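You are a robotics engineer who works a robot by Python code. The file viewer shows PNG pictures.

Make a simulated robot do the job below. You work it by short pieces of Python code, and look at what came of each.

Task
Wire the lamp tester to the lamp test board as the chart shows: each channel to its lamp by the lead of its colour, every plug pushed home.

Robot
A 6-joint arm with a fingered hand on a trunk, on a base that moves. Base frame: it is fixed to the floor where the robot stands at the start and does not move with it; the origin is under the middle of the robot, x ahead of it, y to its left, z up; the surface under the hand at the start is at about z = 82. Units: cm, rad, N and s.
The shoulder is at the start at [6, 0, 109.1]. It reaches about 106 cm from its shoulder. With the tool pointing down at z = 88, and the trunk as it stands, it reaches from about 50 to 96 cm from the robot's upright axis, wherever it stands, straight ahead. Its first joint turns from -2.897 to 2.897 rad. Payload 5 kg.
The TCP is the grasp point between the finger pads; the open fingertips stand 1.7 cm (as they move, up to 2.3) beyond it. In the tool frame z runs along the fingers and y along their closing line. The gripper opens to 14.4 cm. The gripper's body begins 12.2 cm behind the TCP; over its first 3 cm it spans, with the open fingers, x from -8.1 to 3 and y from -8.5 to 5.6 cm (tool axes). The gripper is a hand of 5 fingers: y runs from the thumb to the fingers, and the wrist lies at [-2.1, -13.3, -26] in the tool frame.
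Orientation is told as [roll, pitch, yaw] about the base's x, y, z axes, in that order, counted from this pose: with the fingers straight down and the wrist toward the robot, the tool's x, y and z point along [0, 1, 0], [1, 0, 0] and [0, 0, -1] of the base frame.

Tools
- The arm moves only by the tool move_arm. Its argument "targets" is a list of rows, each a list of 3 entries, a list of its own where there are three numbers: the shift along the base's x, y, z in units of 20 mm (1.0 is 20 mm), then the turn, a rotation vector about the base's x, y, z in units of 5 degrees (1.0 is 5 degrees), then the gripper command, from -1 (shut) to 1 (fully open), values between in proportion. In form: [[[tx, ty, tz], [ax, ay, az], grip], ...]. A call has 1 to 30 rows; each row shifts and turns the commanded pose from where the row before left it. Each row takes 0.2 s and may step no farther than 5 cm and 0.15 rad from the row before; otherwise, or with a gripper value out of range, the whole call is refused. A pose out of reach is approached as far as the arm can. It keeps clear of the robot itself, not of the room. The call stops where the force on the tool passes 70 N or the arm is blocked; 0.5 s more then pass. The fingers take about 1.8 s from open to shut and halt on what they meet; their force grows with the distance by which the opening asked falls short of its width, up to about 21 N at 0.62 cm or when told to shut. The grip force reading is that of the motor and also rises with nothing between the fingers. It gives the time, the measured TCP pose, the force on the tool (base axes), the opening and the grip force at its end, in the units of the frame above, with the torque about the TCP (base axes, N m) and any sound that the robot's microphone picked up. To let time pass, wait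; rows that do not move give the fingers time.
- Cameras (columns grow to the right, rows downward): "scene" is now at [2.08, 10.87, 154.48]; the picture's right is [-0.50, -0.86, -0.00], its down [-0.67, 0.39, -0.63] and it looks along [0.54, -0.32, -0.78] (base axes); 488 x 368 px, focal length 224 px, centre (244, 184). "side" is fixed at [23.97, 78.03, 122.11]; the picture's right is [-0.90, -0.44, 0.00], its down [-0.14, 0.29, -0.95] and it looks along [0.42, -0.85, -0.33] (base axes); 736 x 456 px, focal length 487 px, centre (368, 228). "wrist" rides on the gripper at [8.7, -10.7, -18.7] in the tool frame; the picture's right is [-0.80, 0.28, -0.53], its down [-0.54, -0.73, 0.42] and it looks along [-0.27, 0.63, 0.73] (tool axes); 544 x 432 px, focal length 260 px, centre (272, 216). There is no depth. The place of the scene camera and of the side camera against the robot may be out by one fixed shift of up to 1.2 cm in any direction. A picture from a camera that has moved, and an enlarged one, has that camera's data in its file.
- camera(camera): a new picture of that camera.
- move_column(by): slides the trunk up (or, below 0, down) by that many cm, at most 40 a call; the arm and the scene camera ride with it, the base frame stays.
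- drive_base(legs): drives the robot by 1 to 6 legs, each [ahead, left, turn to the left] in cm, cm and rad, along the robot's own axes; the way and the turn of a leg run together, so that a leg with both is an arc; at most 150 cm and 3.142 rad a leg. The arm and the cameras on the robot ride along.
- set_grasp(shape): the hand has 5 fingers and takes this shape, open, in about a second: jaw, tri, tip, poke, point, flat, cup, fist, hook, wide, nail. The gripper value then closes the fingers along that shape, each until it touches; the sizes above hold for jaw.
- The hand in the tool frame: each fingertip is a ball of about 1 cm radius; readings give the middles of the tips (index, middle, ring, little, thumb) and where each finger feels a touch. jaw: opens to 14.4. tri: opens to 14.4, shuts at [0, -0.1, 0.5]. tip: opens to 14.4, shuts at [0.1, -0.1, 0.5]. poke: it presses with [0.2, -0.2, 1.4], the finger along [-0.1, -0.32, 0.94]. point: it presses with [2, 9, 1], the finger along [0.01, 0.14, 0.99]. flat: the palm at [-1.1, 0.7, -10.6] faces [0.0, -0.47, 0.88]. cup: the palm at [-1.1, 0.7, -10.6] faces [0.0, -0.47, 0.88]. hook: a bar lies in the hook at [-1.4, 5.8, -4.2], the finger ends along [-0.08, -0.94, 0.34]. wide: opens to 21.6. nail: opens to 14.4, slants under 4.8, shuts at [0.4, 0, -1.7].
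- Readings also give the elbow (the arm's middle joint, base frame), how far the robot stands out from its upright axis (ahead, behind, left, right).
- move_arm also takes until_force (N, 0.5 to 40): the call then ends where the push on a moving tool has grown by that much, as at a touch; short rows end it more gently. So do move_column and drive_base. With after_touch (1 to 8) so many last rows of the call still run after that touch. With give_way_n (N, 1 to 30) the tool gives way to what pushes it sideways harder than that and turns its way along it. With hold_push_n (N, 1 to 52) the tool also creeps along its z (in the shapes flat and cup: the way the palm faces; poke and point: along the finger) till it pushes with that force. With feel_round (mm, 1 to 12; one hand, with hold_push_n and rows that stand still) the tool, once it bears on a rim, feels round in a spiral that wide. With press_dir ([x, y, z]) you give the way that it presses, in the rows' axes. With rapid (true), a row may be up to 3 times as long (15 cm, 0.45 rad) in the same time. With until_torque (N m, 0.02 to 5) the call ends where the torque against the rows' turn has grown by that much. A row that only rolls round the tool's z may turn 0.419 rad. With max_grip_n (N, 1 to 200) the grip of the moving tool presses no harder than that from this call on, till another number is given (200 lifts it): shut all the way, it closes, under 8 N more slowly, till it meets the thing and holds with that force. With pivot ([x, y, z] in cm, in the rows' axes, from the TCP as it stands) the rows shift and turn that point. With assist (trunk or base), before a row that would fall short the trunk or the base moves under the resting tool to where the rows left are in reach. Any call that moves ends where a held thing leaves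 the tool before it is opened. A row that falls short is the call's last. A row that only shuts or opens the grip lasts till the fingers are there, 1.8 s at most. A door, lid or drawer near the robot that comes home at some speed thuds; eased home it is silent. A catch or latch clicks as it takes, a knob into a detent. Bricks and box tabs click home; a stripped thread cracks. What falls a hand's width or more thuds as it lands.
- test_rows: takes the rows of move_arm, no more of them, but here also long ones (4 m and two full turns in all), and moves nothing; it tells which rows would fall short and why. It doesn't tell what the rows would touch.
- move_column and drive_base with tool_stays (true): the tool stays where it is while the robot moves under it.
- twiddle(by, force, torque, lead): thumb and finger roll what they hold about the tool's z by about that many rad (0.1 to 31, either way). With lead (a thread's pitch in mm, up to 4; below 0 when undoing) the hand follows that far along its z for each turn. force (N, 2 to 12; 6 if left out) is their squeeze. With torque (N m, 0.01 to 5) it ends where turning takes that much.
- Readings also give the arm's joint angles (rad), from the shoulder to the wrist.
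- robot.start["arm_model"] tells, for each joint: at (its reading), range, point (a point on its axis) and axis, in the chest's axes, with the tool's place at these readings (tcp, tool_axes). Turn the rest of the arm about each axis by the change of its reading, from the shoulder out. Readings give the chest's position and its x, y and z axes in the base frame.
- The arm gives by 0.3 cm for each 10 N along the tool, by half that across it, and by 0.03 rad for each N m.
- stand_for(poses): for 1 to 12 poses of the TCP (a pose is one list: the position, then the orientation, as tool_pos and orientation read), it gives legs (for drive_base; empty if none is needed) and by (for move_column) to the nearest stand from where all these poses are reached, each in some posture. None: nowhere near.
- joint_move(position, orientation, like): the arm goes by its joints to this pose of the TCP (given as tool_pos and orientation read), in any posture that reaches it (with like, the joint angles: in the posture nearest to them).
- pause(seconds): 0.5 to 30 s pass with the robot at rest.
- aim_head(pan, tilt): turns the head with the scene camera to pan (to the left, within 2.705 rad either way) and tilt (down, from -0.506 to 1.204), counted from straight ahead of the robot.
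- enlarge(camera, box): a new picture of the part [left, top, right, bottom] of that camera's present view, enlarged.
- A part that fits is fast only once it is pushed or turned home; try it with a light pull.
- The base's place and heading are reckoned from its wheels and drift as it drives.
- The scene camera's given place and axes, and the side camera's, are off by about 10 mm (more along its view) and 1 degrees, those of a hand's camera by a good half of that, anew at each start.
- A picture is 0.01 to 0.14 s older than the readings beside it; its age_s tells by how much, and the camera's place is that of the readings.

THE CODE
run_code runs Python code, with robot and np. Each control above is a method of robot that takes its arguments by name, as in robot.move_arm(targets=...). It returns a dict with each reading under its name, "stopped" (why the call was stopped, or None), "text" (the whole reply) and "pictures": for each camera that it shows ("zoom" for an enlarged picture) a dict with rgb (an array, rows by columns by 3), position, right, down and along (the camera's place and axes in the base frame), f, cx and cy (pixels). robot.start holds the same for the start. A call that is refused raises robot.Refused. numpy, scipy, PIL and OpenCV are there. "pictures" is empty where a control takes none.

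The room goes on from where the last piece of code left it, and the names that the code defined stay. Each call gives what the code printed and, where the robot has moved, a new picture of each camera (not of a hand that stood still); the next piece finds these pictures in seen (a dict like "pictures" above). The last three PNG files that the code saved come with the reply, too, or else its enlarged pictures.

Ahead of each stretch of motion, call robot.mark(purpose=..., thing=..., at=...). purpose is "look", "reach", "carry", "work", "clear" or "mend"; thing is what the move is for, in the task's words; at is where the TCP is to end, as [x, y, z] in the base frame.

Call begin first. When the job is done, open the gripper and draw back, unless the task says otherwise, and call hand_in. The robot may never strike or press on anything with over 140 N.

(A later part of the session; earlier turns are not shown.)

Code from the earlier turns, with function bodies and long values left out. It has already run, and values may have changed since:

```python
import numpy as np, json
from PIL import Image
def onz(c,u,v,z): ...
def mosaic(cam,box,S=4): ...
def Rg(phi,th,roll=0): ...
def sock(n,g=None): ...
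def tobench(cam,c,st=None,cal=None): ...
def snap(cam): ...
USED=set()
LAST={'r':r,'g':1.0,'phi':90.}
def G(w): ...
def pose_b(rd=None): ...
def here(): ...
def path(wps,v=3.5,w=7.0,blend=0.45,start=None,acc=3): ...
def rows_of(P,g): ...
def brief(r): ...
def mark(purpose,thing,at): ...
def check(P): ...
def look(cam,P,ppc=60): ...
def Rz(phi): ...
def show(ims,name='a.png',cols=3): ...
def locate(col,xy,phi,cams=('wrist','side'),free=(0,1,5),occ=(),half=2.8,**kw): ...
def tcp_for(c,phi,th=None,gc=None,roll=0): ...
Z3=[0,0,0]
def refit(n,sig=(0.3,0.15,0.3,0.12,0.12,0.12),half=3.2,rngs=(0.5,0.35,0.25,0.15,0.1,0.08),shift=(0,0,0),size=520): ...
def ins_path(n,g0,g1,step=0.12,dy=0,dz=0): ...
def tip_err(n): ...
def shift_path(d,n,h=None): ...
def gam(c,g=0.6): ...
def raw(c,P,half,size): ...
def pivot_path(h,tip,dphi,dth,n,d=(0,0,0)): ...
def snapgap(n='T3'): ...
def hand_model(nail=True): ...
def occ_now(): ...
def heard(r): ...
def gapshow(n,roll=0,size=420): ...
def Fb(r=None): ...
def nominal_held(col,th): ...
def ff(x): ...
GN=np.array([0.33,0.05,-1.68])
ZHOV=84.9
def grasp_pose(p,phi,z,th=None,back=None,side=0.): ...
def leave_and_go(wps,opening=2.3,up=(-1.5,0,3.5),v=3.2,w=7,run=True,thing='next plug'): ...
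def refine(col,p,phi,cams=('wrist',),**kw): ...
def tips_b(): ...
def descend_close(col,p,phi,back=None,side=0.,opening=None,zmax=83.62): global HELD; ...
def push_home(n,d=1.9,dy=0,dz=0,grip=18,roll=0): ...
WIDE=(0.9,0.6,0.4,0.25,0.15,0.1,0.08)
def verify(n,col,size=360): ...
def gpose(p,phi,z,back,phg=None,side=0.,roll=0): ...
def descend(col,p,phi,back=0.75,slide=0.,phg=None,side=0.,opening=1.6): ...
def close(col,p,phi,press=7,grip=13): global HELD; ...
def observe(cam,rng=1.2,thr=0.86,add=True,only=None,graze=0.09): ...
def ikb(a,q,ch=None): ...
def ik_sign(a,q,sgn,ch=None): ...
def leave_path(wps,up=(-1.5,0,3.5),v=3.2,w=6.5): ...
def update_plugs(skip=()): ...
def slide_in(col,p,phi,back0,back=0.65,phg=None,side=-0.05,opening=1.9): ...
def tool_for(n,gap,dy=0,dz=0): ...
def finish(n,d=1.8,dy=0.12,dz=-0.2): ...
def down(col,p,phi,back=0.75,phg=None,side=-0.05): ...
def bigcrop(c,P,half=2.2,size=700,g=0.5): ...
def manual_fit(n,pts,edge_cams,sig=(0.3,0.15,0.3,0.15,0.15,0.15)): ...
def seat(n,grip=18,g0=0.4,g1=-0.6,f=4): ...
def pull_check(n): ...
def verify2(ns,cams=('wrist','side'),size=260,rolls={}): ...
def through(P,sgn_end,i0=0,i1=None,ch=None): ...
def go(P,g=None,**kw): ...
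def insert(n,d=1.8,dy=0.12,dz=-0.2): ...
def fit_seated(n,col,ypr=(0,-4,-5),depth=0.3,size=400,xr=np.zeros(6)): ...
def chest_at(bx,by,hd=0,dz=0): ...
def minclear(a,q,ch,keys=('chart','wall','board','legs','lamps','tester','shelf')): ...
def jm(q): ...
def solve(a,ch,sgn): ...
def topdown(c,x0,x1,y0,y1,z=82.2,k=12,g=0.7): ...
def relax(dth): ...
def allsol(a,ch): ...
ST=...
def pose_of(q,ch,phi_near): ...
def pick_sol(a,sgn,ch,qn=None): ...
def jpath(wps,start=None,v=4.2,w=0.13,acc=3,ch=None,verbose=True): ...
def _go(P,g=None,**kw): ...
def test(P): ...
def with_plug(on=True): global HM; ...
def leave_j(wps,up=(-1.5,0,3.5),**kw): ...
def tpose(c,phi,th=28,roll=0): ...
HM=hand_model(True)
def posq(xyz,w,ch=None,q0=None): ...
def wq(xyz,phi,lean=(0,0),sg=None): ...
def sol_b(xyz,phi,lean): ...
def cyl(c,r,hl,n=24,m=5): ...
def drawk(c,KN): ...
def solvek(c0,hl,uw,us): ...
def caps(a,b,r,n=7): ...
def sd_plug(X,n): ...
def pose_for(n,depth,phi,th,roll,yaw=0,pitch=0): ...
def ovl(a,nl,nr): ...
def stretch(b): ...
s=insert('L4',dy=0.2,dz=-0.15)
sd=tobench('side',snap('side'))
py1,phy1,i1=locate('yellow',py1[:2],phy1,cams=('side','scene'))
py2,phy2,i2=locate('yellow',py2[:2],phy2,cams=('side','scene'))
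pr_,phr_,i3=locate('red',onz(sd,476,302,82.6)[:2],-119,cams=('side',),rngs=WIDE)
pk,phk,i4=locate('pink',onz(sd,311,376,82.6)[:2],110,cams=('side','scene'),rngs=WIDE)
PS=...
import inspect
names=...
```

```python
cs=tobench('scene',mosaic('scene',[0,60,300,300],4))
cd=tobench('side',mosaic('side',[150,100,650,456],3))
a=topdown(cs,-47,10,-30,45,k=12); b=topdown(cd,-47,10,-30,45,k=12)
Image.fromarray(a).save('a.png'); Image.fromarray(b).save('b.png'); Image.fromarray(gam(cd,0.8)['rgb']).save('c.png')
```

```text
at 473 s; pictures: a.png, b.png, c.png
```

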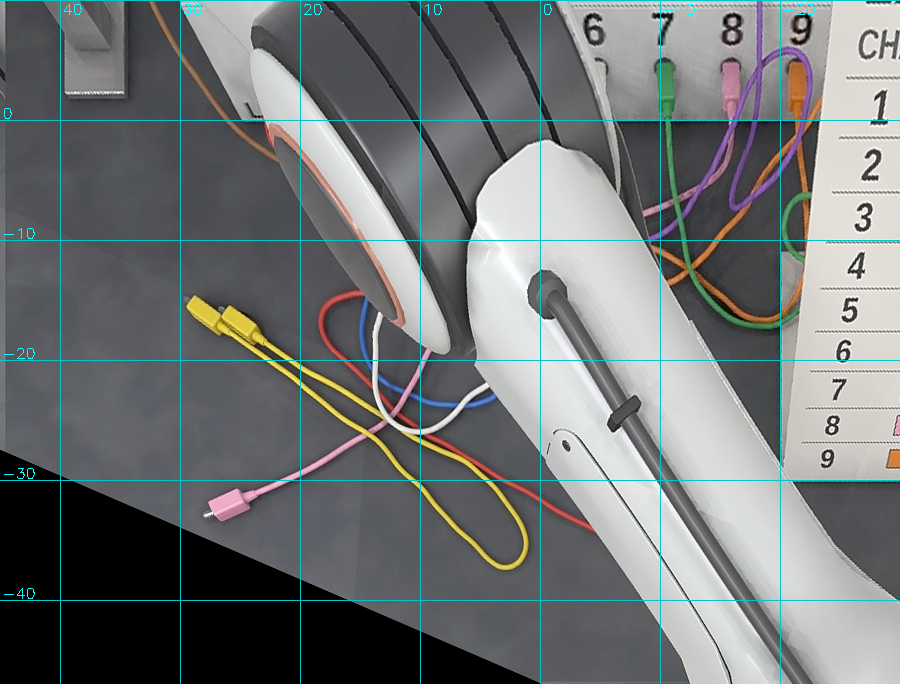

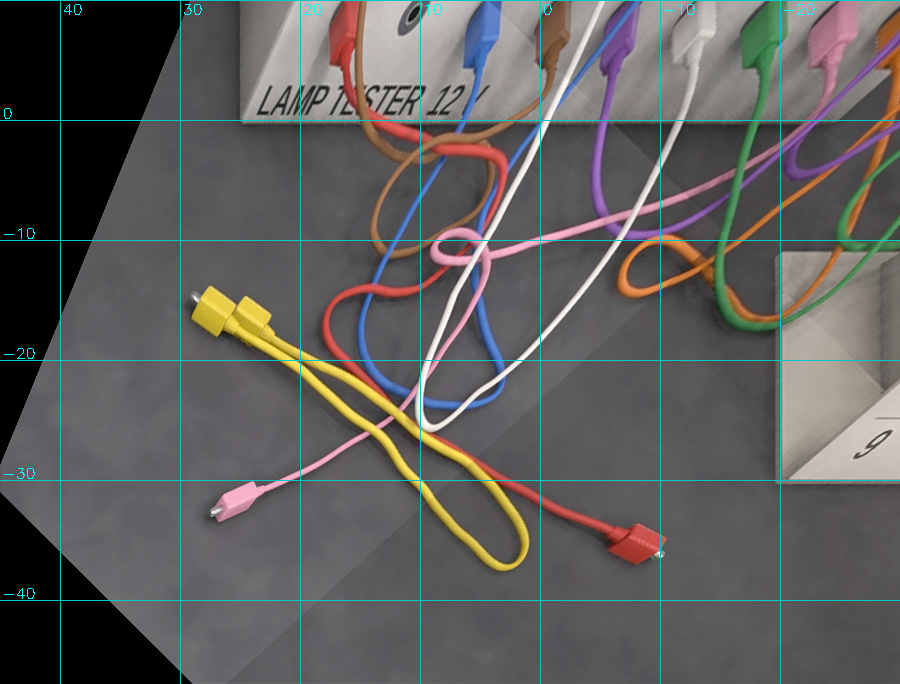

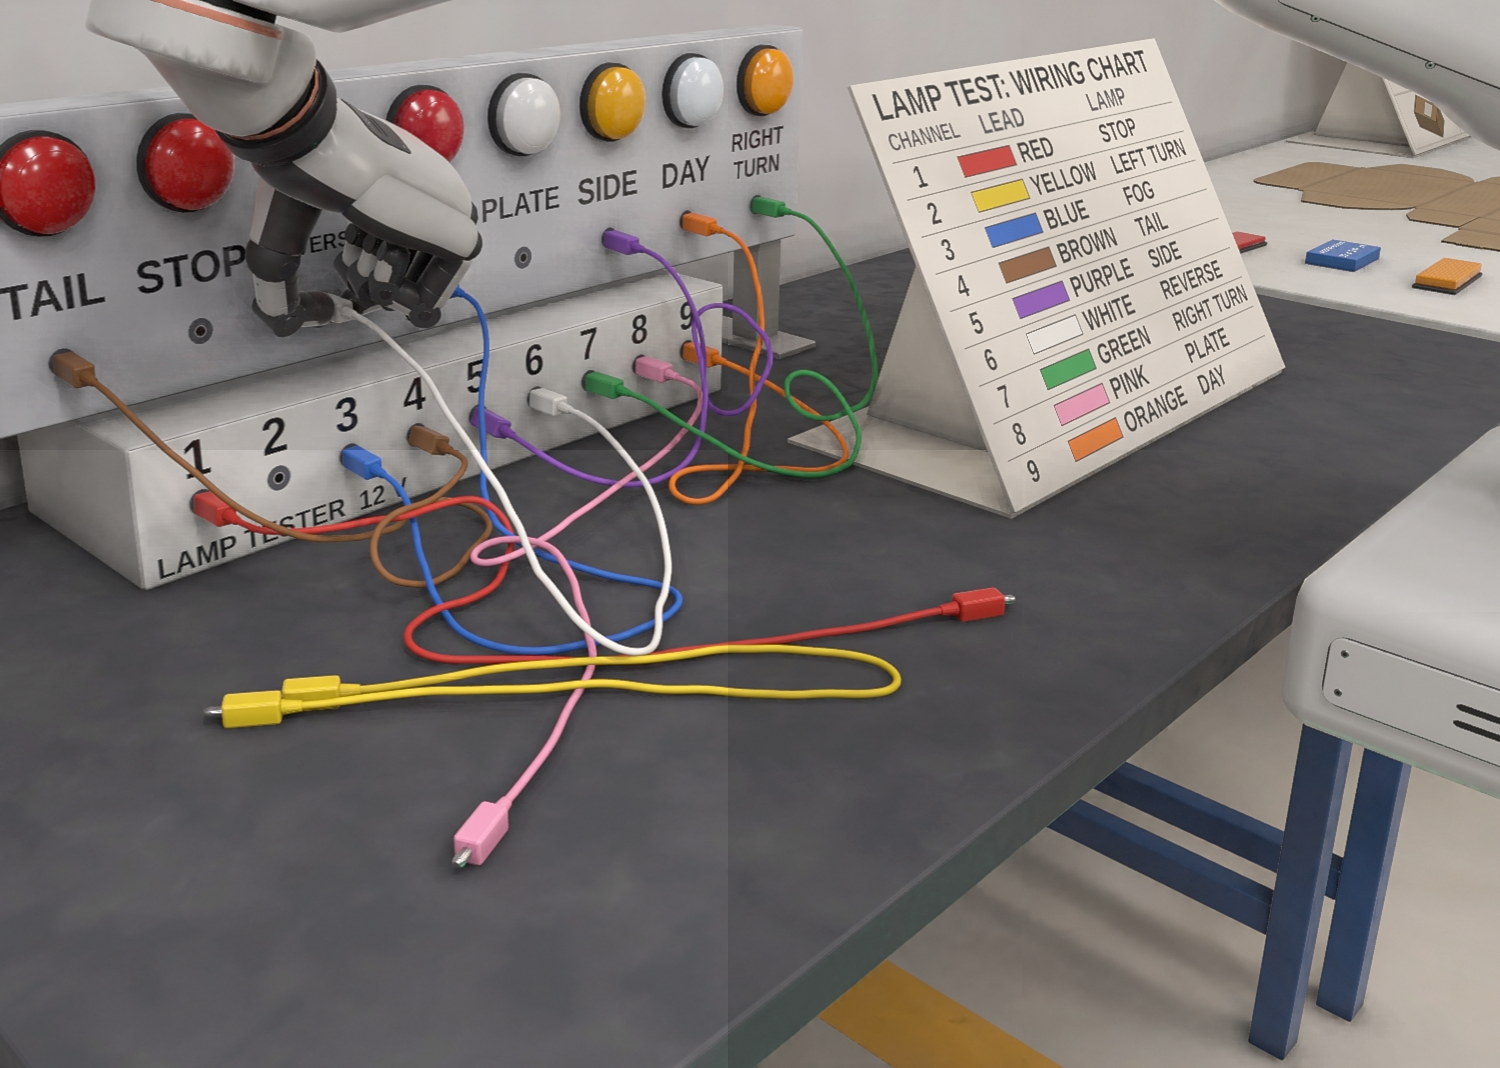

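```python
import time
t0=time.time()
def sockpose(n,th=25.6,roll=0,gap=0):
    R=Rg(0,th,roll); return np.r_[sock(n)+[-gap-2.35-0.75,0,0]-R@GN,0,th,roll]
print(sockpose('L4',gap=-1),here())
targets={'y1':gpose(py1,phy1,83.42,0.5),'y2':gpose(py2,phy2,83.42,0.8),'red':gpose(pr_,244,83.42,0.75),'pink':gpose(pk,phk,83.42,0.75),
 'T2':sockpose('T2',roll=3,gap=-1),'L1':sockpose('L1',gap=-1.2),'L3':sockpose('L3',gap=-1.2),'L6':sockpose('L6',gap=-1.2)}
def quick(a,ch):
    out=[]; cp,cR=ch; d=cR.T@(a[:3]-cp)
    for q5 in(-2.4,-1.3,-0.3):
        for q6 in(-1.6,-0.5,0.5,1.6):
            for q7 in(1.0,2.4):
                qq,e=ikb(a,np.array([np.arctan2(d[1],d[0]-6),0.6,0,1.6,q5,q6,q7]),ch)
                if e<0.3 and not any(np.abs(qq-o).max()<0.05 for o in out): out.append(qq)
    return out
for bx,by in[(-71.7,-24.5),(-72,-12),(-72,-5),(-76,0)]:
    ch=chest_at(bx,by); print('stand',bx,by)
    for k,a in targets.items():
        print('  ',k,[ (np.round(q[[0,1,3,4,5,6]],2).tolist(),round(jm(q),2)) for q in quick(a,ch)])
    print(time.time()-t0)
```

```text
[ 3.331  8.644 93.447  0.    25.6    0.   ] [ 3.555  8.546 93.73  -4.243 25.84   0.057]
stand -71.7 -24.5
   y1 [([-1.03, 0.76, 1.65, 2.2, -0.88, -0.18], 0.66), ([-1.03, 0.76, 1.65, -1.41, 0.88, 2.5], 0.5)]
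   y2 [([-1.0, 0.68, 1.79, 2.08, -0.81, -0.12], 0.77), ([-1.0, 0.68, 1.79, -1.49, 0.81, 2.6], 0.41)]
   red [([-0.46, 0.66, 1.83, -2.37, -1.66, 1.42], 0.49), ([-0.46, 0.66, 1.83, -0.23, 1.66, -2.73], 0.27)]
   pink [([-0.89, 0.46, 2.21, -0.04, -0.35, 0.85], 0.36)]
   T2 [([-0.8, 1.11, 0.89, -1.22, 1.69, 2.24], 0.77)]
   L1 []
   L3 []
   L6 [([-0.48, 0.69, 1.43, -1.25, 1.37, 2.23], 0.77), ([-0.48, 0.69, 1.43, 2.68, -1.37, -0.13], 0.19)]
2.3806560039520264
stand -72 -12
   y1 [([-0.88, 0.56, 2.01, 1.87, -0.73, 0.01], 0.55), ([-0.88, 0.56, 2.01, -1.65, 0.73, 2.77], 0.23)]
   y2 [([-0.84, 0.51, 2.13, 1.72, -0.68, 0.08], 0.44), ([-0.84, 0.51, 2.13, -1.77, 0.69, 2.87], 0.13)]
   red [([-0.22, 0.59, 1.97, -2.55, -1.61, 1.25], 0.31), ([-0.22, 0.59, 1.97, -0.37, 1.61, -2.86], 0.15)]
   pink [([-0.64, 0.32, 2.46, -0.38, -0.51, 1.06], 0.1), ([-0.64, 0.32, 2.46, 2.5, 0.51, -2.35], 0.1)]
   T2 [([-0.67, 0.85, 1.37, -1.19, 1.38, 2.42], 0.58), ([-0.67, 0.85, 1.37, 2.74, -1.38, 0.07], 0.12)]
   L1 []
   L3 [([-0.65, 0.91, 1.04, -1.28, 1.66, 2.1], 0.9), ([-0.65, 0.91, 1.04, 2.86, -1.66, -0.04], 0.0)]
   L6 [([-0.29, 0.57, 1.62, -1.26, 1.16, 2.25], 0.75), ([-0.29, 0.57, 1.62, 2.52, -1.16, -0.25], 0.34)]
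4.070934057235718
stand -72 -5
   y1 [([-0.78, 0.48, 2.18, 1.65, -0.67, 0.13], 0.38), ([-0.78, 0.48, 2.18, -1.84, 0.67, 2.92], 0.08)]
   y2 [([-0.72, 0.42, 2.28, 1.48, -0.63, 0.21], 0.28)]
   red [([-0.08, 0.57, 2.0, -2.66, -1.6, 1.16], 0.2), ([-0.08, 0.57, 2.0, -0.47, 1.6, -2.93], 0.07)]
   pink [([-0.45, 0.27, 2.57, -0.58, -0.6, 1.13], 0.0), ([-0.45, 0.27, 2.57, 2.25, 0.6, -2.32], 0.0)]
   T2 [([-0.57, 0.75, 1.55, -1.2, 1.25, 2.48], 0.52), ([-0.57, 0.75, 1.55, 2.63, -1.25, 0.03], 0.23)]
   L1 [([-0.76, 1.37, 0.21, -1.5, 2.15, 1.67], 0.17)]
   L3 [([-0.57, 0.78, 1.27, -1.25, 1.5, 2.18], 0.82), ([-0.57, 0.78, 1.27, 2.76, -1.5, -0.09], 0.1)]
   L6 [([-0.17, 0.53, 1.68, -1.27, 1.05, 2.25], 0.76), ([-0.17, 0.53, 1.68, 2.44, -1.05, -0.33], 0.42)]
6.246673345565796
stand -76 0
   y1 [([-0.63, 0.47, 2.19, 1.47, -0.59, 0.13], 0.38), ([-0.63, 0.47, 2.19, -1.97, 0.59, 2.97], 0.03)]
   y2 [([-0.56, 0.43, 2.27, 1.27, -0.56, 0.24], 0.29)]
   red [([0.02, 0.64, 1.87, -2.7, -1.67, 1.13], 0.16)]
   pink [([-0.25, 0.3, 2.51, -0.87, -0.64, 1.26], 0.06), ([-0.25, 0.3, 2.51, 1.95, 0.64, -2.21], 0.06)]
   T2 [([-0.47, 0.77, 1.51, -1.21, 1.19, 2.43], 0.57), ([-0.47, 0.77, 1.51, 2.58, -1.19, -0.06], 0.28)]
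   L1 [([-0.67, 1.29, 0.35, -1.41, 1.99, 1.75], 0.32)]
   L3 [([-0.47, 0.81, 1.21, -1.24, 1.44, 2.13], 0.88), ([-0.47, 0.81, 1.21, 2.72, -1.44, -0.19], 0.14)]
   L6 [([-0.08, 0.62, 1.55, -1.24, 1.01, 2.15], 0.86), ([-0.08, 0.62, 1.55, 2.44, -1.01, -0.46], 0.42)]
7.750888347625732
at 473 s; pictures: none, as the robot has not moved
```

```python
seeds={'L1':[-0.67,1.29,0,0.5,-1.41,1.99,1.75],'L3':[-0.47,0.81,0,1.21,-1.24,1.44,2.13],'L6':[-0.08,0.62,0,1.55,-1.24,1.01,2.15],'red':[0.02,0.64,0,1.87,-2.7,-1.67,1.13],'pink':[-0.25,0.3,0,2.4,-0.87,-0.64,1.26]}
res=[]
for dz in(-8,0,8):
  for bx in(-72,-75,-78,-81):
    for by in(-6,-3,0,3,6,10):
        ch=chest_at(bx,by,0,dz); m={}
        for k,s in seeds.items():
            q,e=ikb(targets[k],np.array(s,float),ch); m[k]=round(jm(q),2) if e<0.3 else -1
        res.append((min(m.values()),dz,bx,by,m))
res.sort(key=lambda x:-x[0])
for x in res[:14]: print(x)
```

```text
(0.17, -8, -81, 10, {'L1': 0.41, 'L3': 1.06, 'L6': 1.22, 'red': 0.19, 'pink': 0.17})
(0.14, 0, -81, 6, {'L1': 0.22, 'L3': 0.97, 'L6': 1.01, 'red': 0.14, 'pink': 0.18})
(0.1, 0, -78, 3, {'L1': 0.38, 'L3': 0.91, 'L6': 0.92, 'red': 0.14, 'pink': 0.1})
(0.1, 0, -81, 10, {'L1': 0.59, 'L3': 0.96, 'L6': 1.05, 'red': 0.1, 'pink': 0.18})
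(0.09, 0, -78, 6, {'L1': 0.64, 'L3': 0.89, 'L6': 0.94, 'red': 0.1, 'pink': 0.09})
(0.08, -8, -78, 6, {'L1': 0.49, 'L3': 1.06, 'L6': 1.13, 'red': 0.2, 'pink': 0.08})
(0.08, -8, -78, 10, {'L1': 0.74, 'L3': 1.05, 'L6': 1.17, 'red': 0.15, 'pink': 0.08})
(0.08, 8, -75, 0, {'L1': 0.54, 'L3': 0.71, 'L6': 0.64, 'red': 0.08, 'pink': 0.09})
(0.07, 8, -78, 3, {'L1': 0.45, 'L3': 0.77, 'L6': 0.73, 'red': 0.07, 'pink': 0.16})
(0.07, 8, -81, 6, {'L1': 0.17, 'L3': 0.83, 'L6': 0.84, 'red': 0.07, 'pink': 0.23})
(0.06, 0, -78, 10, {'L1': 0.84, 'L3': 0.88, 'L6': 0.97, 'red': 0.06, 'pink': 0.09})
(0.04, 8, -72, -3, {'L1': 0.58, 'L3': 0.66, 'L6': 0.56, 'red': 0.1, 'pink': 0.04})
(0.04, 8, -75, 3, {'L1': 0.74, 'L3': 0.69, 'L6': 0.65, 'red': 0.04, 'pink': 0.08})
(0.03, 0, -75, 0, {'L1': 0.49, 'L3': 0.85, 'L6': 0.83, 'red': 0.15, 'pink': 0.03})
at 473 s; pictures: none, as the robot has not moved
```

```python
TH=26; ROLL=0; with_plug(False)
hov=gpose(py1,phy1,ZHOV+0.2,0.4)
mid=np.r_[-9,18,95,22,26,0]
P=leave_path([mid,hov+[0,0,3,0,0,0],hov],up=(-2.5,0,3))
Q=check(P); print(P[::2].round(1)); test(P)
show([gam(look('wrist',sock('L4')-[2,0,0],40))['rgb']])
```

```text
rows 17 ik err 0.0 min|q6| 0.89 max dq 0.15 q end [-1.017  0.723  0.     1.655 -1.384  0.893  2.461]
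clear: [(0.1, 'indextip', 'plugs', 3), (0.1, 'thumbtip', 'plugs', 3), (0.5, 'thumb', 'board', 3), (0.5, 'thumbtip', 'board', 3), (0.8, 'indextip', 'board', 3), (1.2, 'palm', 'lamps', 3), (1.4, 'index', 'board', 3), (1.5, 'curled', 'plugs', 1), (1.7, 'thumb', 'lamps', 3)]
[[  3.6   8.5  93.7  -4.2  25.8   0.1]
 [  3.8   8.5  93.8  -4.2  25.8   0.1]
 [  3.1   8.5  94.6  -4.2  25.8   0.1]
 [ -0.5  10.2  96.6   0.2  25.9   0. ]
 [ -4.8  14.1  95.8  11.2  25.9   0. ]
 [ -8.8  18.1  94.2  22.8  26.    0. ]
 [-12.1  22.   91.5  34.8  26.    0. ]
 [-15.   25.7  88.2  46.8  26.    0. ]
 [-16.5  27.7  84.4  53.1  26.    0. ]]
test: every row is in reach
at 473 s; pictures: scene, wrist, side, a.png
```

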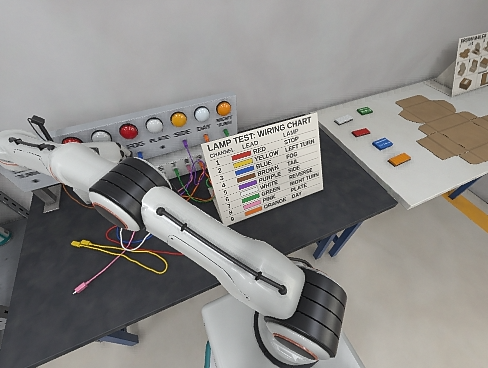

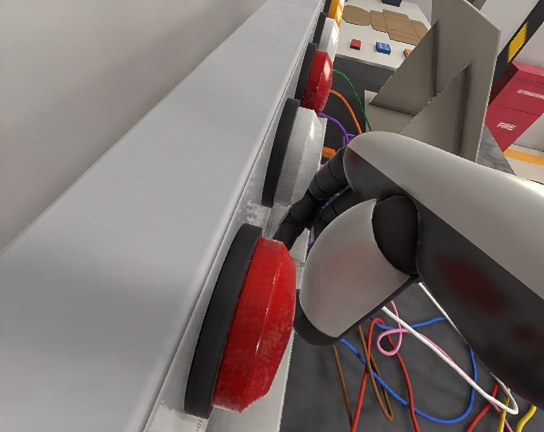

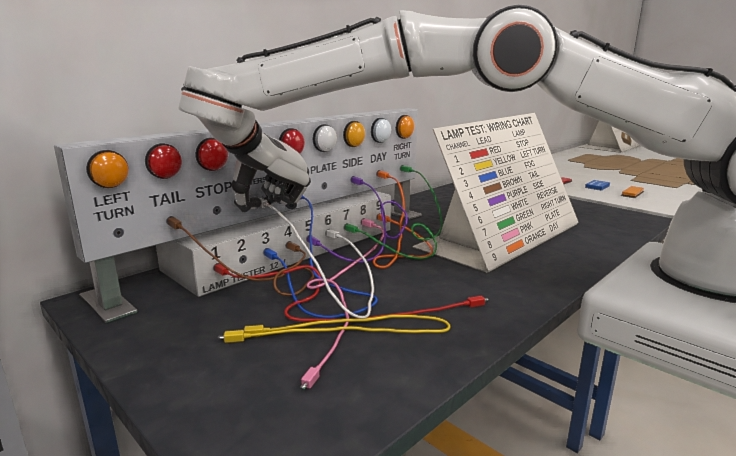

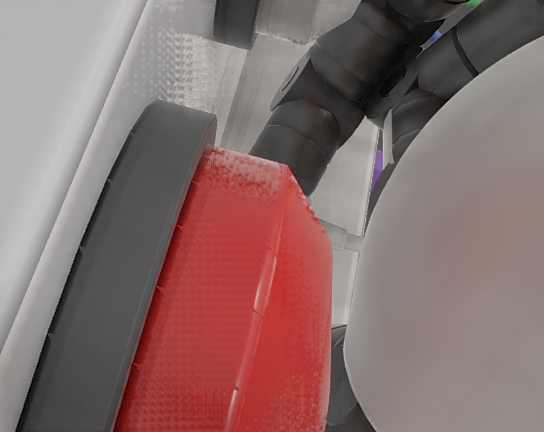

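```python
mark('clear','white lead plug',P[6]); r=go(P[:7],G(1.9)) if False else None
mark('reach','yellow lead plug',P[-1]); r=go(P,G(1.9))
py1,phy1,i1=refine('yellow',py1,phy1,cams=('wrist','side'))
py2,phy2,i2=refine('yellow',py2,phy2,cams=('wrist','side'))
print('twin rel',(py2-py1)@Rz(phy1))
c=look('wrist',(py1+py2)/2,60)
show(i1+i2,cols=4); Image.fromarray(bigcrop(c,(py1+py2)/2,4,700,0.8)['rgb']).save('b.png')
```

```text
t 477.5 stopped: None | pose [-16.702  27.627  83.41   52.88   25.955   0.115] | F [-0.793  0.145 -0.3  ] w 1.89 gf 0.1 | q [-1.021, 0.724, 0.0, 1.653, -1.381, 0.897, 2.461]
fit yellow n [64, 33] inl 0.84 moved [ 0.036 -0.03  -0.008]
  -> [-16.488  27.609  82.6  ] 52.6
fit yellow n [23, 39] inl 0.81 moved [-0.066  0.089 -0.059]
  -> [-17.411  24.69   82.6  ] 51.8
twin rel [-2.88  -1.037  0.   ]
at 478 s; pictures: scene, wrist, side, a.png, b.png
```

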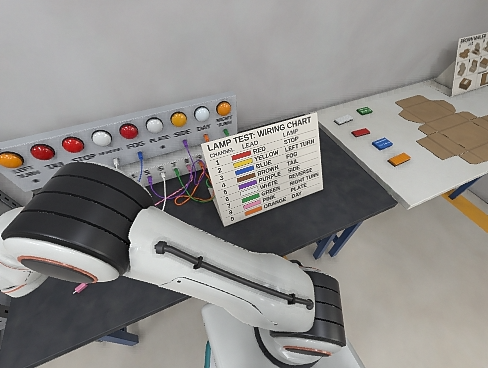

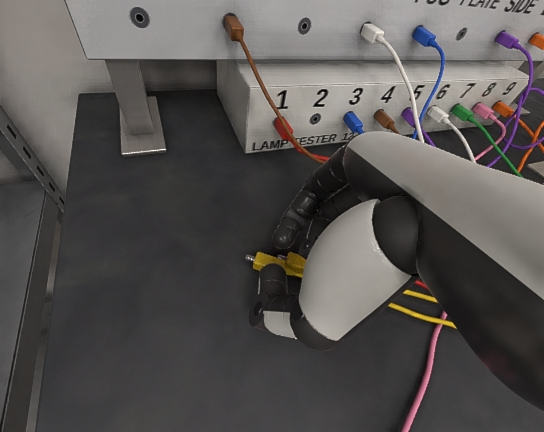

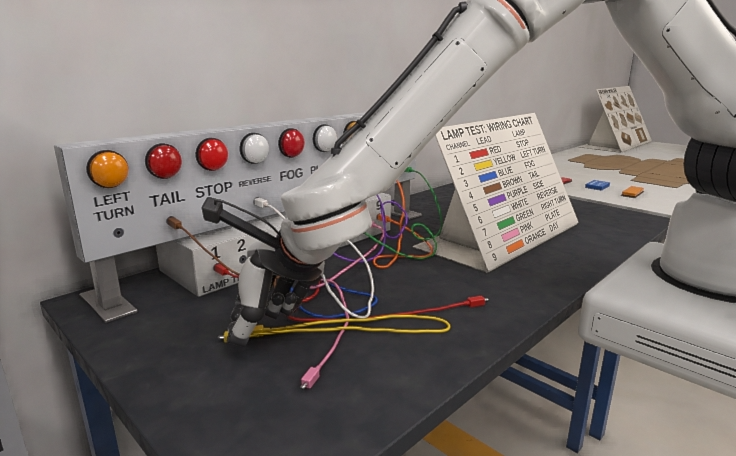

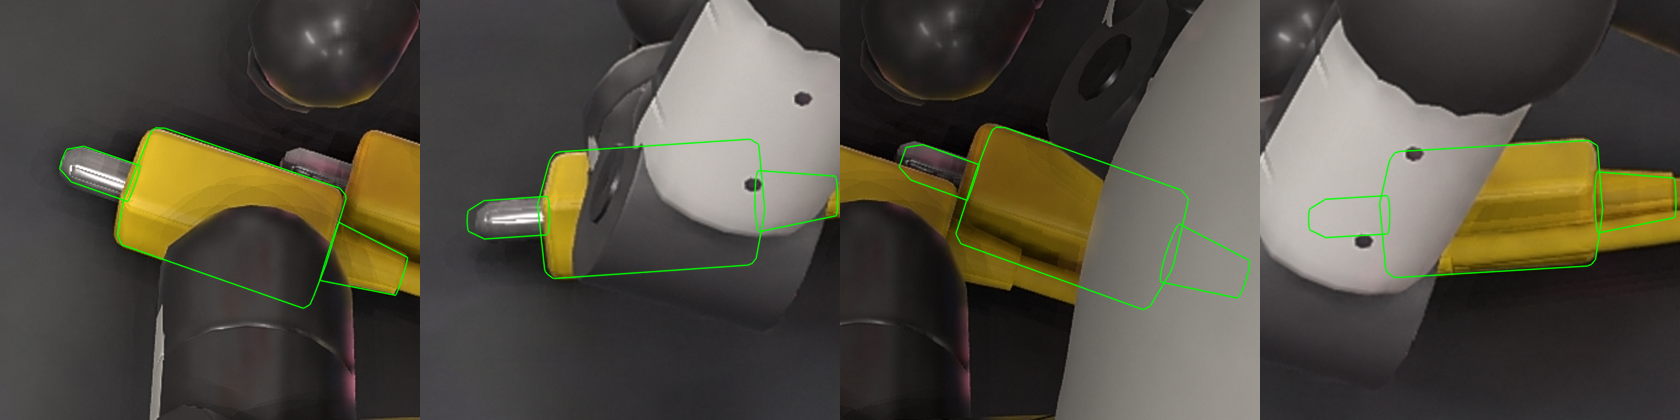

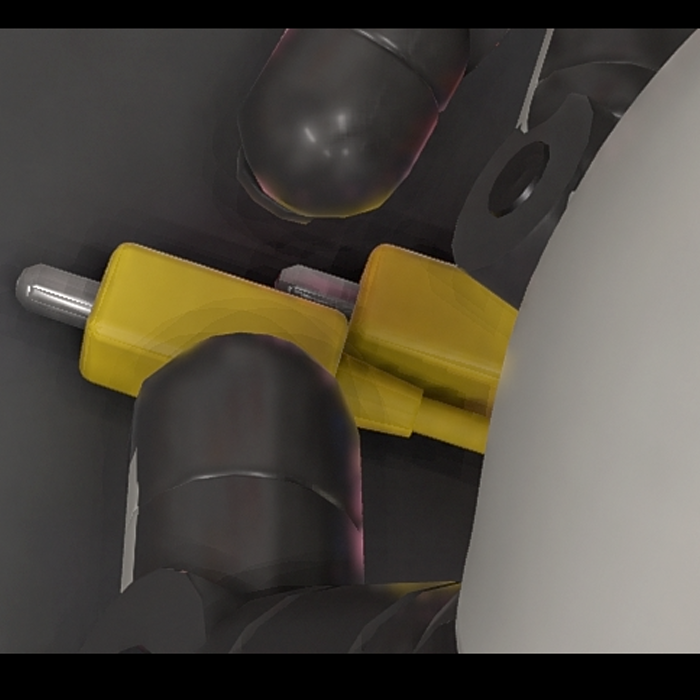

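```python
g=gpose(py1,phy1,83.45,-0.3)
hp=np.array([h[0] for h in HM])@Rg(*g[3:]).T+g[:3]
for h,c in zip(HM,hp):
    if c[2]-h[1]<84.0: print(h[2],((c-py1)@Rz(phy1)).round(2),h[1],round(c[2]-h[1],2))
ok=down('yellow',py1,phy1,back=-0.3); print(ok)
c=look('wrist',(py1+py2)/2,60); show([bigcrop(c,(py1+py2)/2,4,600,0.8)['rgb']])
```

```text
thumb [-0.13  4.75  1.66] 1.3 82.96
thumbtip [-0.13  4.75  1.66] 1.25 83.01
thumbtip [0.   3.78 1.39] 1.2000000000000002 82.79
thumbtip [0.13 2.82 1.12] 1.1500000000000001 82.57
thumbtip [0.26 1.85 0.85] 1.1 82.35
index [-0.08 -4.25  1.8 ] 1.0 83.4
indextip [-0.08 -4.25  1.8 ] 1.0 83.4
indextip [ 0.08 -3.35  1.47] 0.9833333333333334 83.08
indextip [ 0.24 -2.45  1.14] 0.9666666666666667 82.77
indextip [ 0.4  -1.55  0.81] 0.95 82.46
t 478.9 stopped: None | pose [-16.056  28.172  81.84   52.88   25.955   0.115] | F [-0.293  0.533  0.4  ] w 1.89 gf 0.1 | q [-1.016, 0.773, 0.0, 1.614, -1.388, 0.888, 2.471]
tips z [83.32  83.594] behind centre [-0.283 -0.019] touch None
True
at 479 s; pictures: scene, wrist, side, a.png
```

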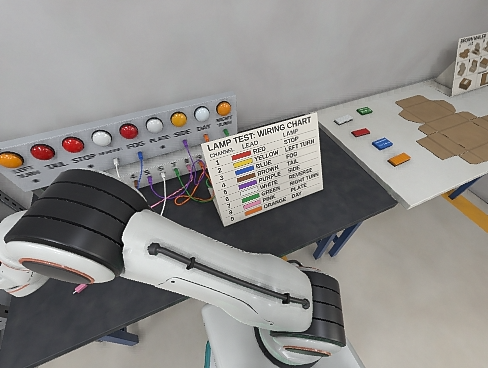

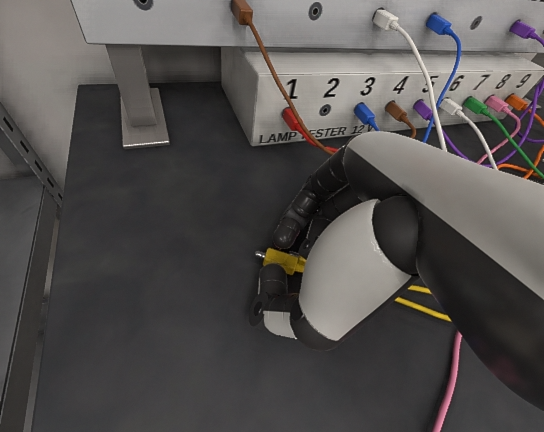

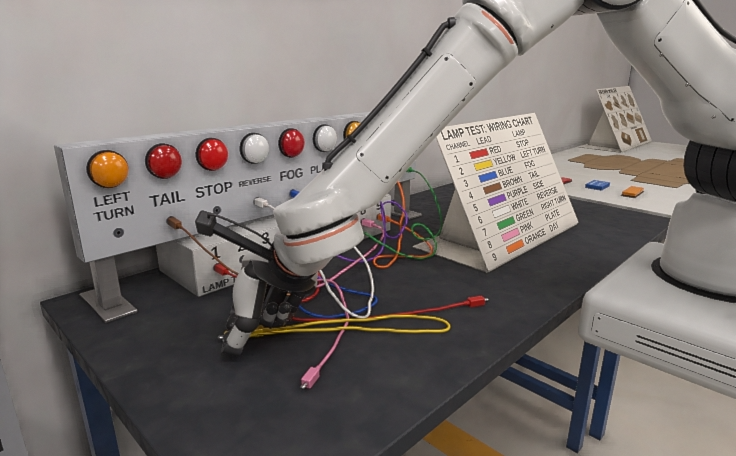

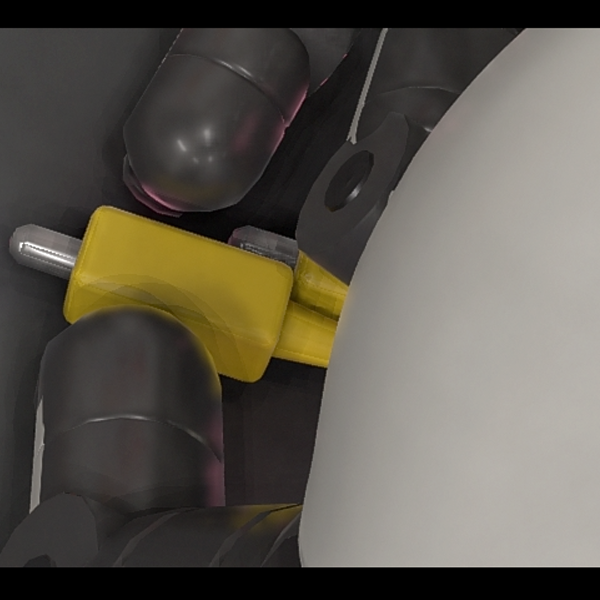

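```python
d=Rz(phy1)@[2.4,0.4,0.05]
mark('carry','yellow lead plug, clear of its twin',here()[:3]+d)
P=path([here()+np.r_[d,0,0,0]],v=0.8,acc=2)
rows=[[Z3,Z3,-1]]+rows_of(P,-1)
r=robot.move_arm(targets=rows,max_grip_n=8); LAST['r']=r; LAST['g']=-1; brief(r); print(r.get('touch'))
py1,phy1,i1=refine('yellow',py1+d,phy1,cams=('wrist','side'))
c=look('wrist',py1,60); show(i1); Image.fromarray(bigcrop(c,py1-Rz(phy1)@[1.5,0,0],4.5,600,0.8)['rgb']).save('b.png')
```

```text
t 481.1 stopped: None | pose [-14.974  30.46   81.85   52.88   25.955   0.057] | F [ 0.171 -0.788  0.5  ] w 0.68 gf 8.5 | q [-1.018, 0.827, 0.0, 1.511, -1.349, 0.915, 2.402]
[[0.31, 0.49, -1.27], None, None, None, [0.12, -0.76, -1.41]]
fit yellow n [42, 6] inl 0.88 moved [0.013 0.225 0.071]
  -> [-15.52   29.906  82.6  ] 56.7
at 481 s; pictures: scene, wrist, side, a.png, b.png
```

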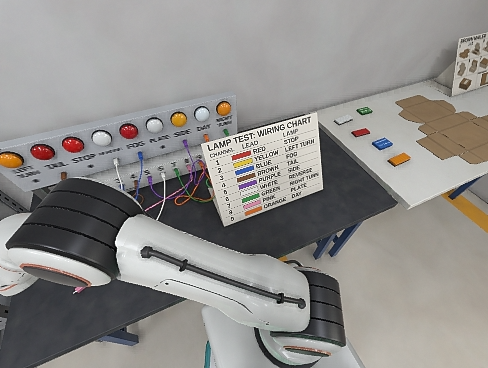

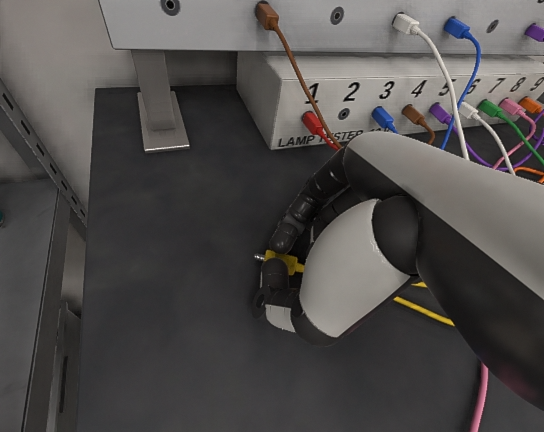

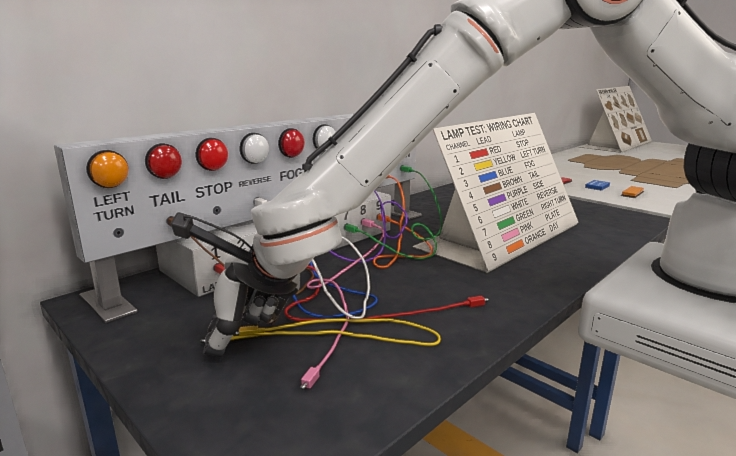

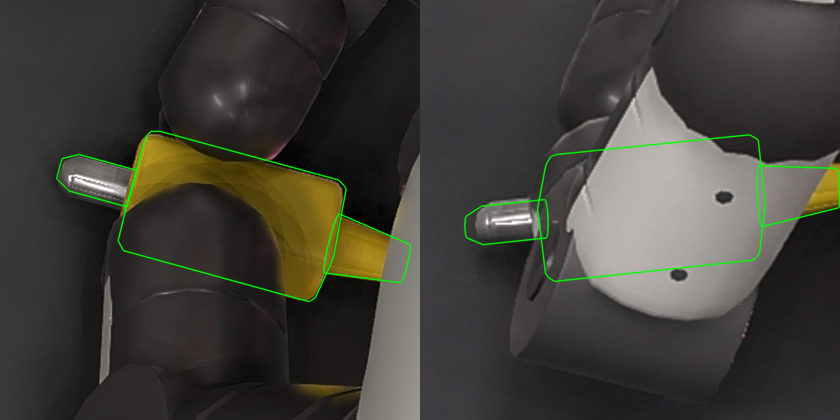

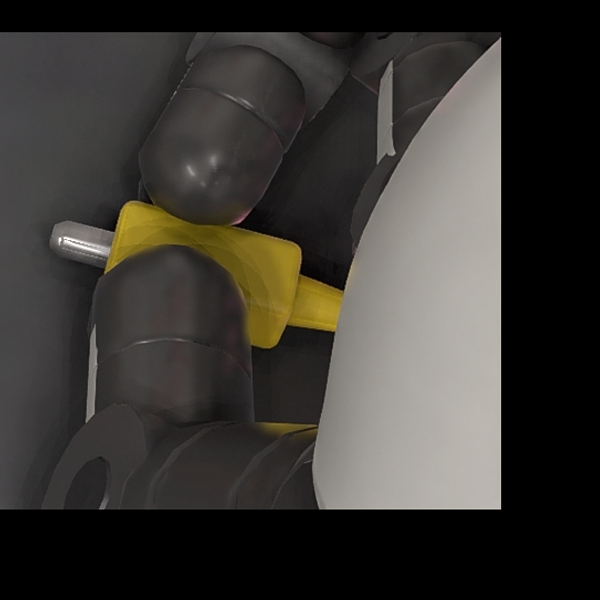

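```python
h=here(); g=gpose(py1,phy1,83.42,0.82,phg=54,side=-0.1)
P=np.vstack([h,h,h,path([g],v=0.5,w=2,acc=2)[1:]]); mark('reach','yellow lead plug',g)
r=go(P,G(1.9),until_force=7)
py1,phy1,i1=refine('yellow',py1,phy1,cams=('wrist',))
t=tips_b(); print('tips z',t[:,2],'behind centre',((np.array(py1)-t.mean(0))@Rz(phy1))[:2],'touch',r.get('touch'))
show(i1)
```

```text
t 483.5 stopped: None | pose [-15.716  29.404  81.83   53.797  26.012   0.115] | F [-0.477  0.15  -0.1  ] w 2.01 gf 0.1 | q [-1.018, 0.796, 0.0, 1.569, -1.372, 0.89, 2.436]
fit yellow n [67] inl 0.87 moved [-0.464 -0.209 -0.075]
  -> [-15.6    29.403  82.6  ] 52.4
tips z [83.439 83.516] behind centre [ 0.424 -0.156] touch None
at 484 s; pictures: scene, wrist, side, a.png
```

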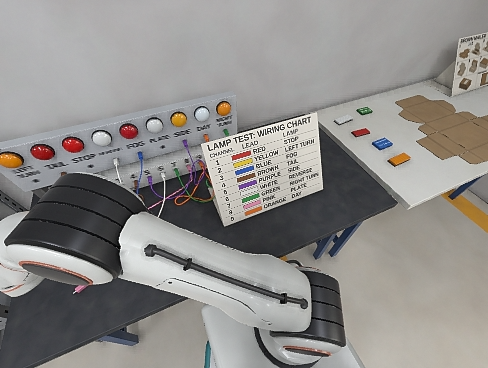

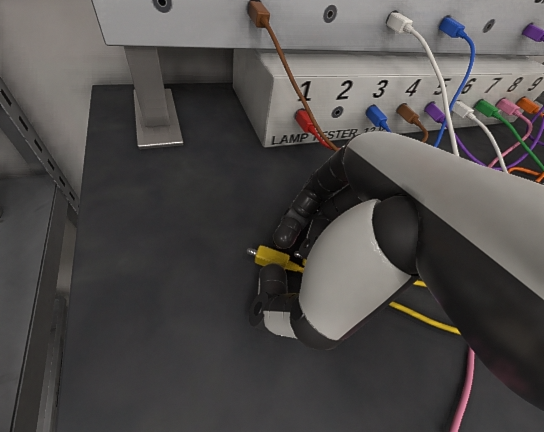

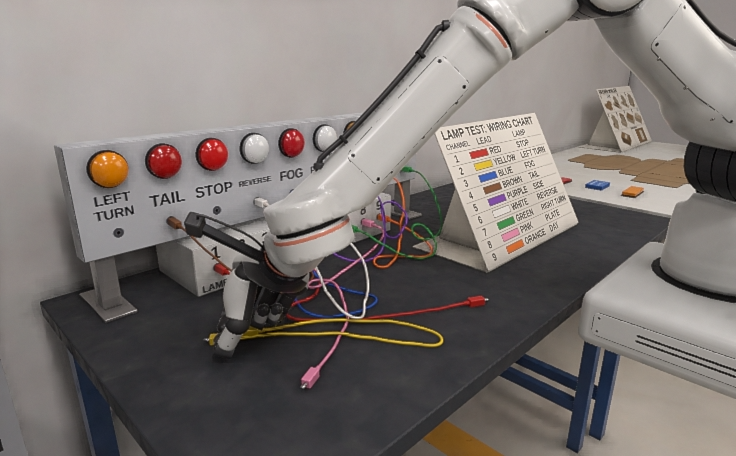

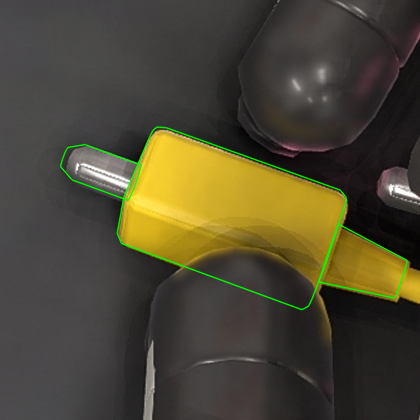

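```python
g=gpose(py1,phy1,83.42,0.8,phg=53,side=-0.08); mark('reach','yellow lead plug',g)
r=go(path([g],v=0.5,w=2,acc=1),until_force=7)
py1,phy1,i1=refine('yellow',py1,phy1,cams=('wrist',))
t=tips_b(); b=((np.array(py1)-t.mean(0))@Rz(phy1))[:2]; print('tips z',t[:,2],'behind centre',b,'touch',r.get('touch'))
if 0.68<b[0]<0.95: print(close('yellow',py1,phy1))
else: show(i1)
```

```text
t 484.2 stopped: None | pose [-15.707  29.259  81.66   53.281  25.955  -0.401] | F [-0.732  0.273  0.3  ] w 2.0 gf 0.1 | q [-1.021, 0.798, 0.0, 1.574, -1.386, 0.902, 2.45]
fit yellow n [66] inl 0.89 moved [ 0.003  0.148 -0.002]
  -> [-15.716  29.495  82.6  ] 52.3
tips z [83.287 83.327] behind centre [0.535 0.071] touch None
at 484 s; pictures: scene, wrist, side, a.png
```

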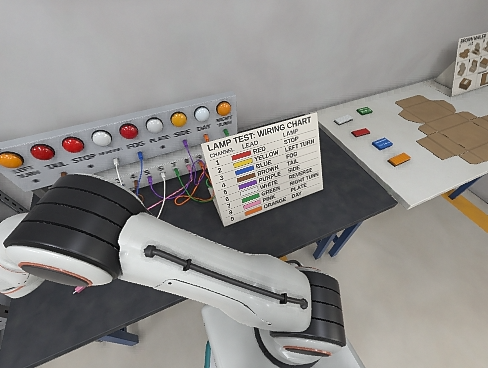

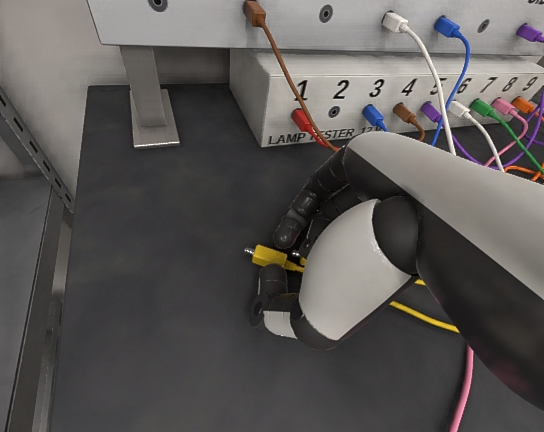

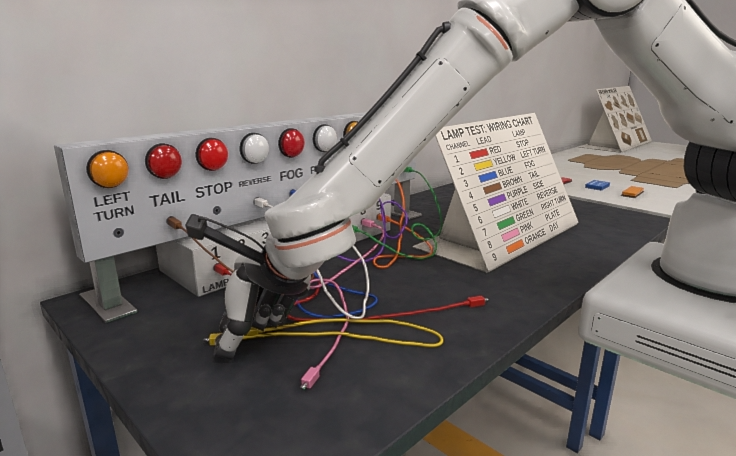

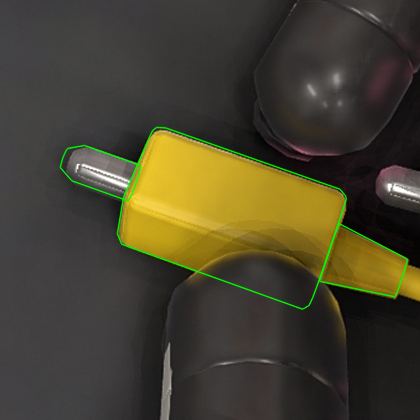

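```python
g=here()+np.r_[Rz(phy1)@[-0.33,0,0.08],0,0,0.4]; mark('reach','yellow lead plug',g)
r=go(path([g],v=0.25,w=2,acc=1))
py1,phy1,i1=refine('yellow',py1,phy1,cams=('wrist',))
t=tips_b(); b=((np.array(py1)-t.mean(0))@Rz(phy1))[:2]; print('tips z',t[:,2],'behind centre',b,'touch',r.get('touch'))
if 0.68<b[0]<0.98: print(close('yellow',py1,phy1))
else: show(i1)
```

```text
t 485.0 stopped: None | pose [-15.944  28.816  81.89   53.281  25.898   0.057] | F [ 0.293 -0.533 -0.1  ] w 2.0 gf 0.1 | q [-1.018, 0.785, 0.0, 1.59, -1.375, 0.894, 2.447]
fit yellow n [73] inl 0.9 moved [ 0.131 -0.095  0.006]
  -> [-15.561  29.541  82.6  ] 52.7
tips z [83.502 83.575] behind centre [1.159 0.066] touch None
at 485 s; pictures: scene, wrist, side, a.png
```

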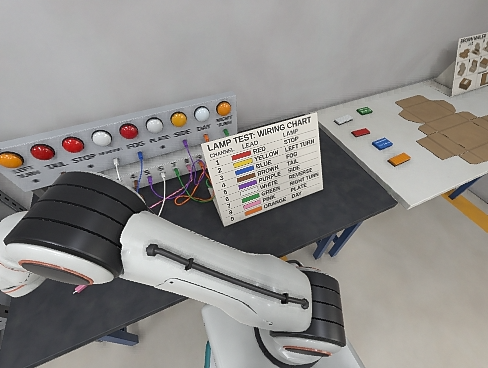

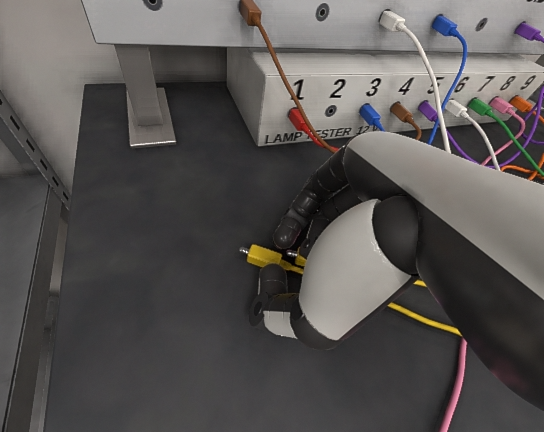

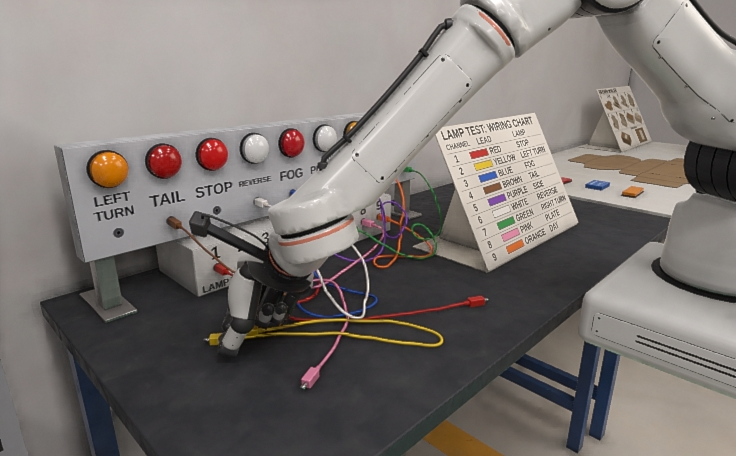

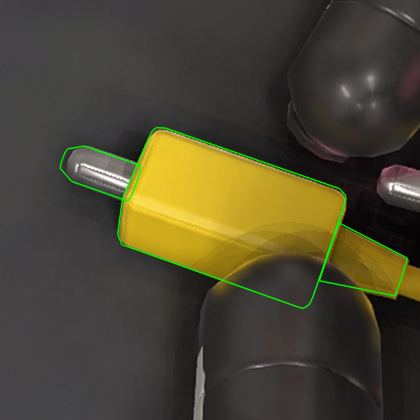

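```python
g=here()+np.r_[Rz(phy1)@[0.35,0,-0.1],0,0,0]; mark('reach','yellow lead plug',g)
r=go(path([g],v=0.25,w=2,acc=1))
t=tips_b(); b=((np.array(py1)-t.mean(0))@Rz(phy1))[:2]; print('tips z',t[:,2],'behind centre',b,'touch',r.get('touch'))
print(close('yellow',py1,phy1))
```

```text
t 485.7 stopped: None | pose [-15.666  29.231  81.62   53.281  25.898   0.057] | F [ 0.061  0.128 -0.1  ] w 2.0 gf 0.0 | q [-1.018, 0.798, 0.0, 1.571, -1.37, 0.895, 2.438]
tips z [83.232 83.305] behind centre [0.66  0.035] touch None
t 487.2 stopped: None | pose [-15.787  29.274  81.32   53.281  25.955   0.172] | F [-0.793  0.145  5.1  ] w 1.06 gf 13.2 | q [-1.018, 0.805, 0.0, 1.569, -1.374, 0.892, 2.449]
tips z [82.987 83.231] [0.49, 1.39, -1.62] [0.45, -1.76, -1.9] touch [[0.14, 0.8, -1.33], None, None, None, [0.01, -1.36, -1.25]]
fit yellow n [68] inl 0.9 moved [-0.119  0.216  0.102  0.004]
pc [ 0.778 -0.2   -1.066] ypr in hand [-0.389 -0.058  5.652] grip behind centre 0.58
True
at 487 s; pictures: scene, wrist, side, a.png
```

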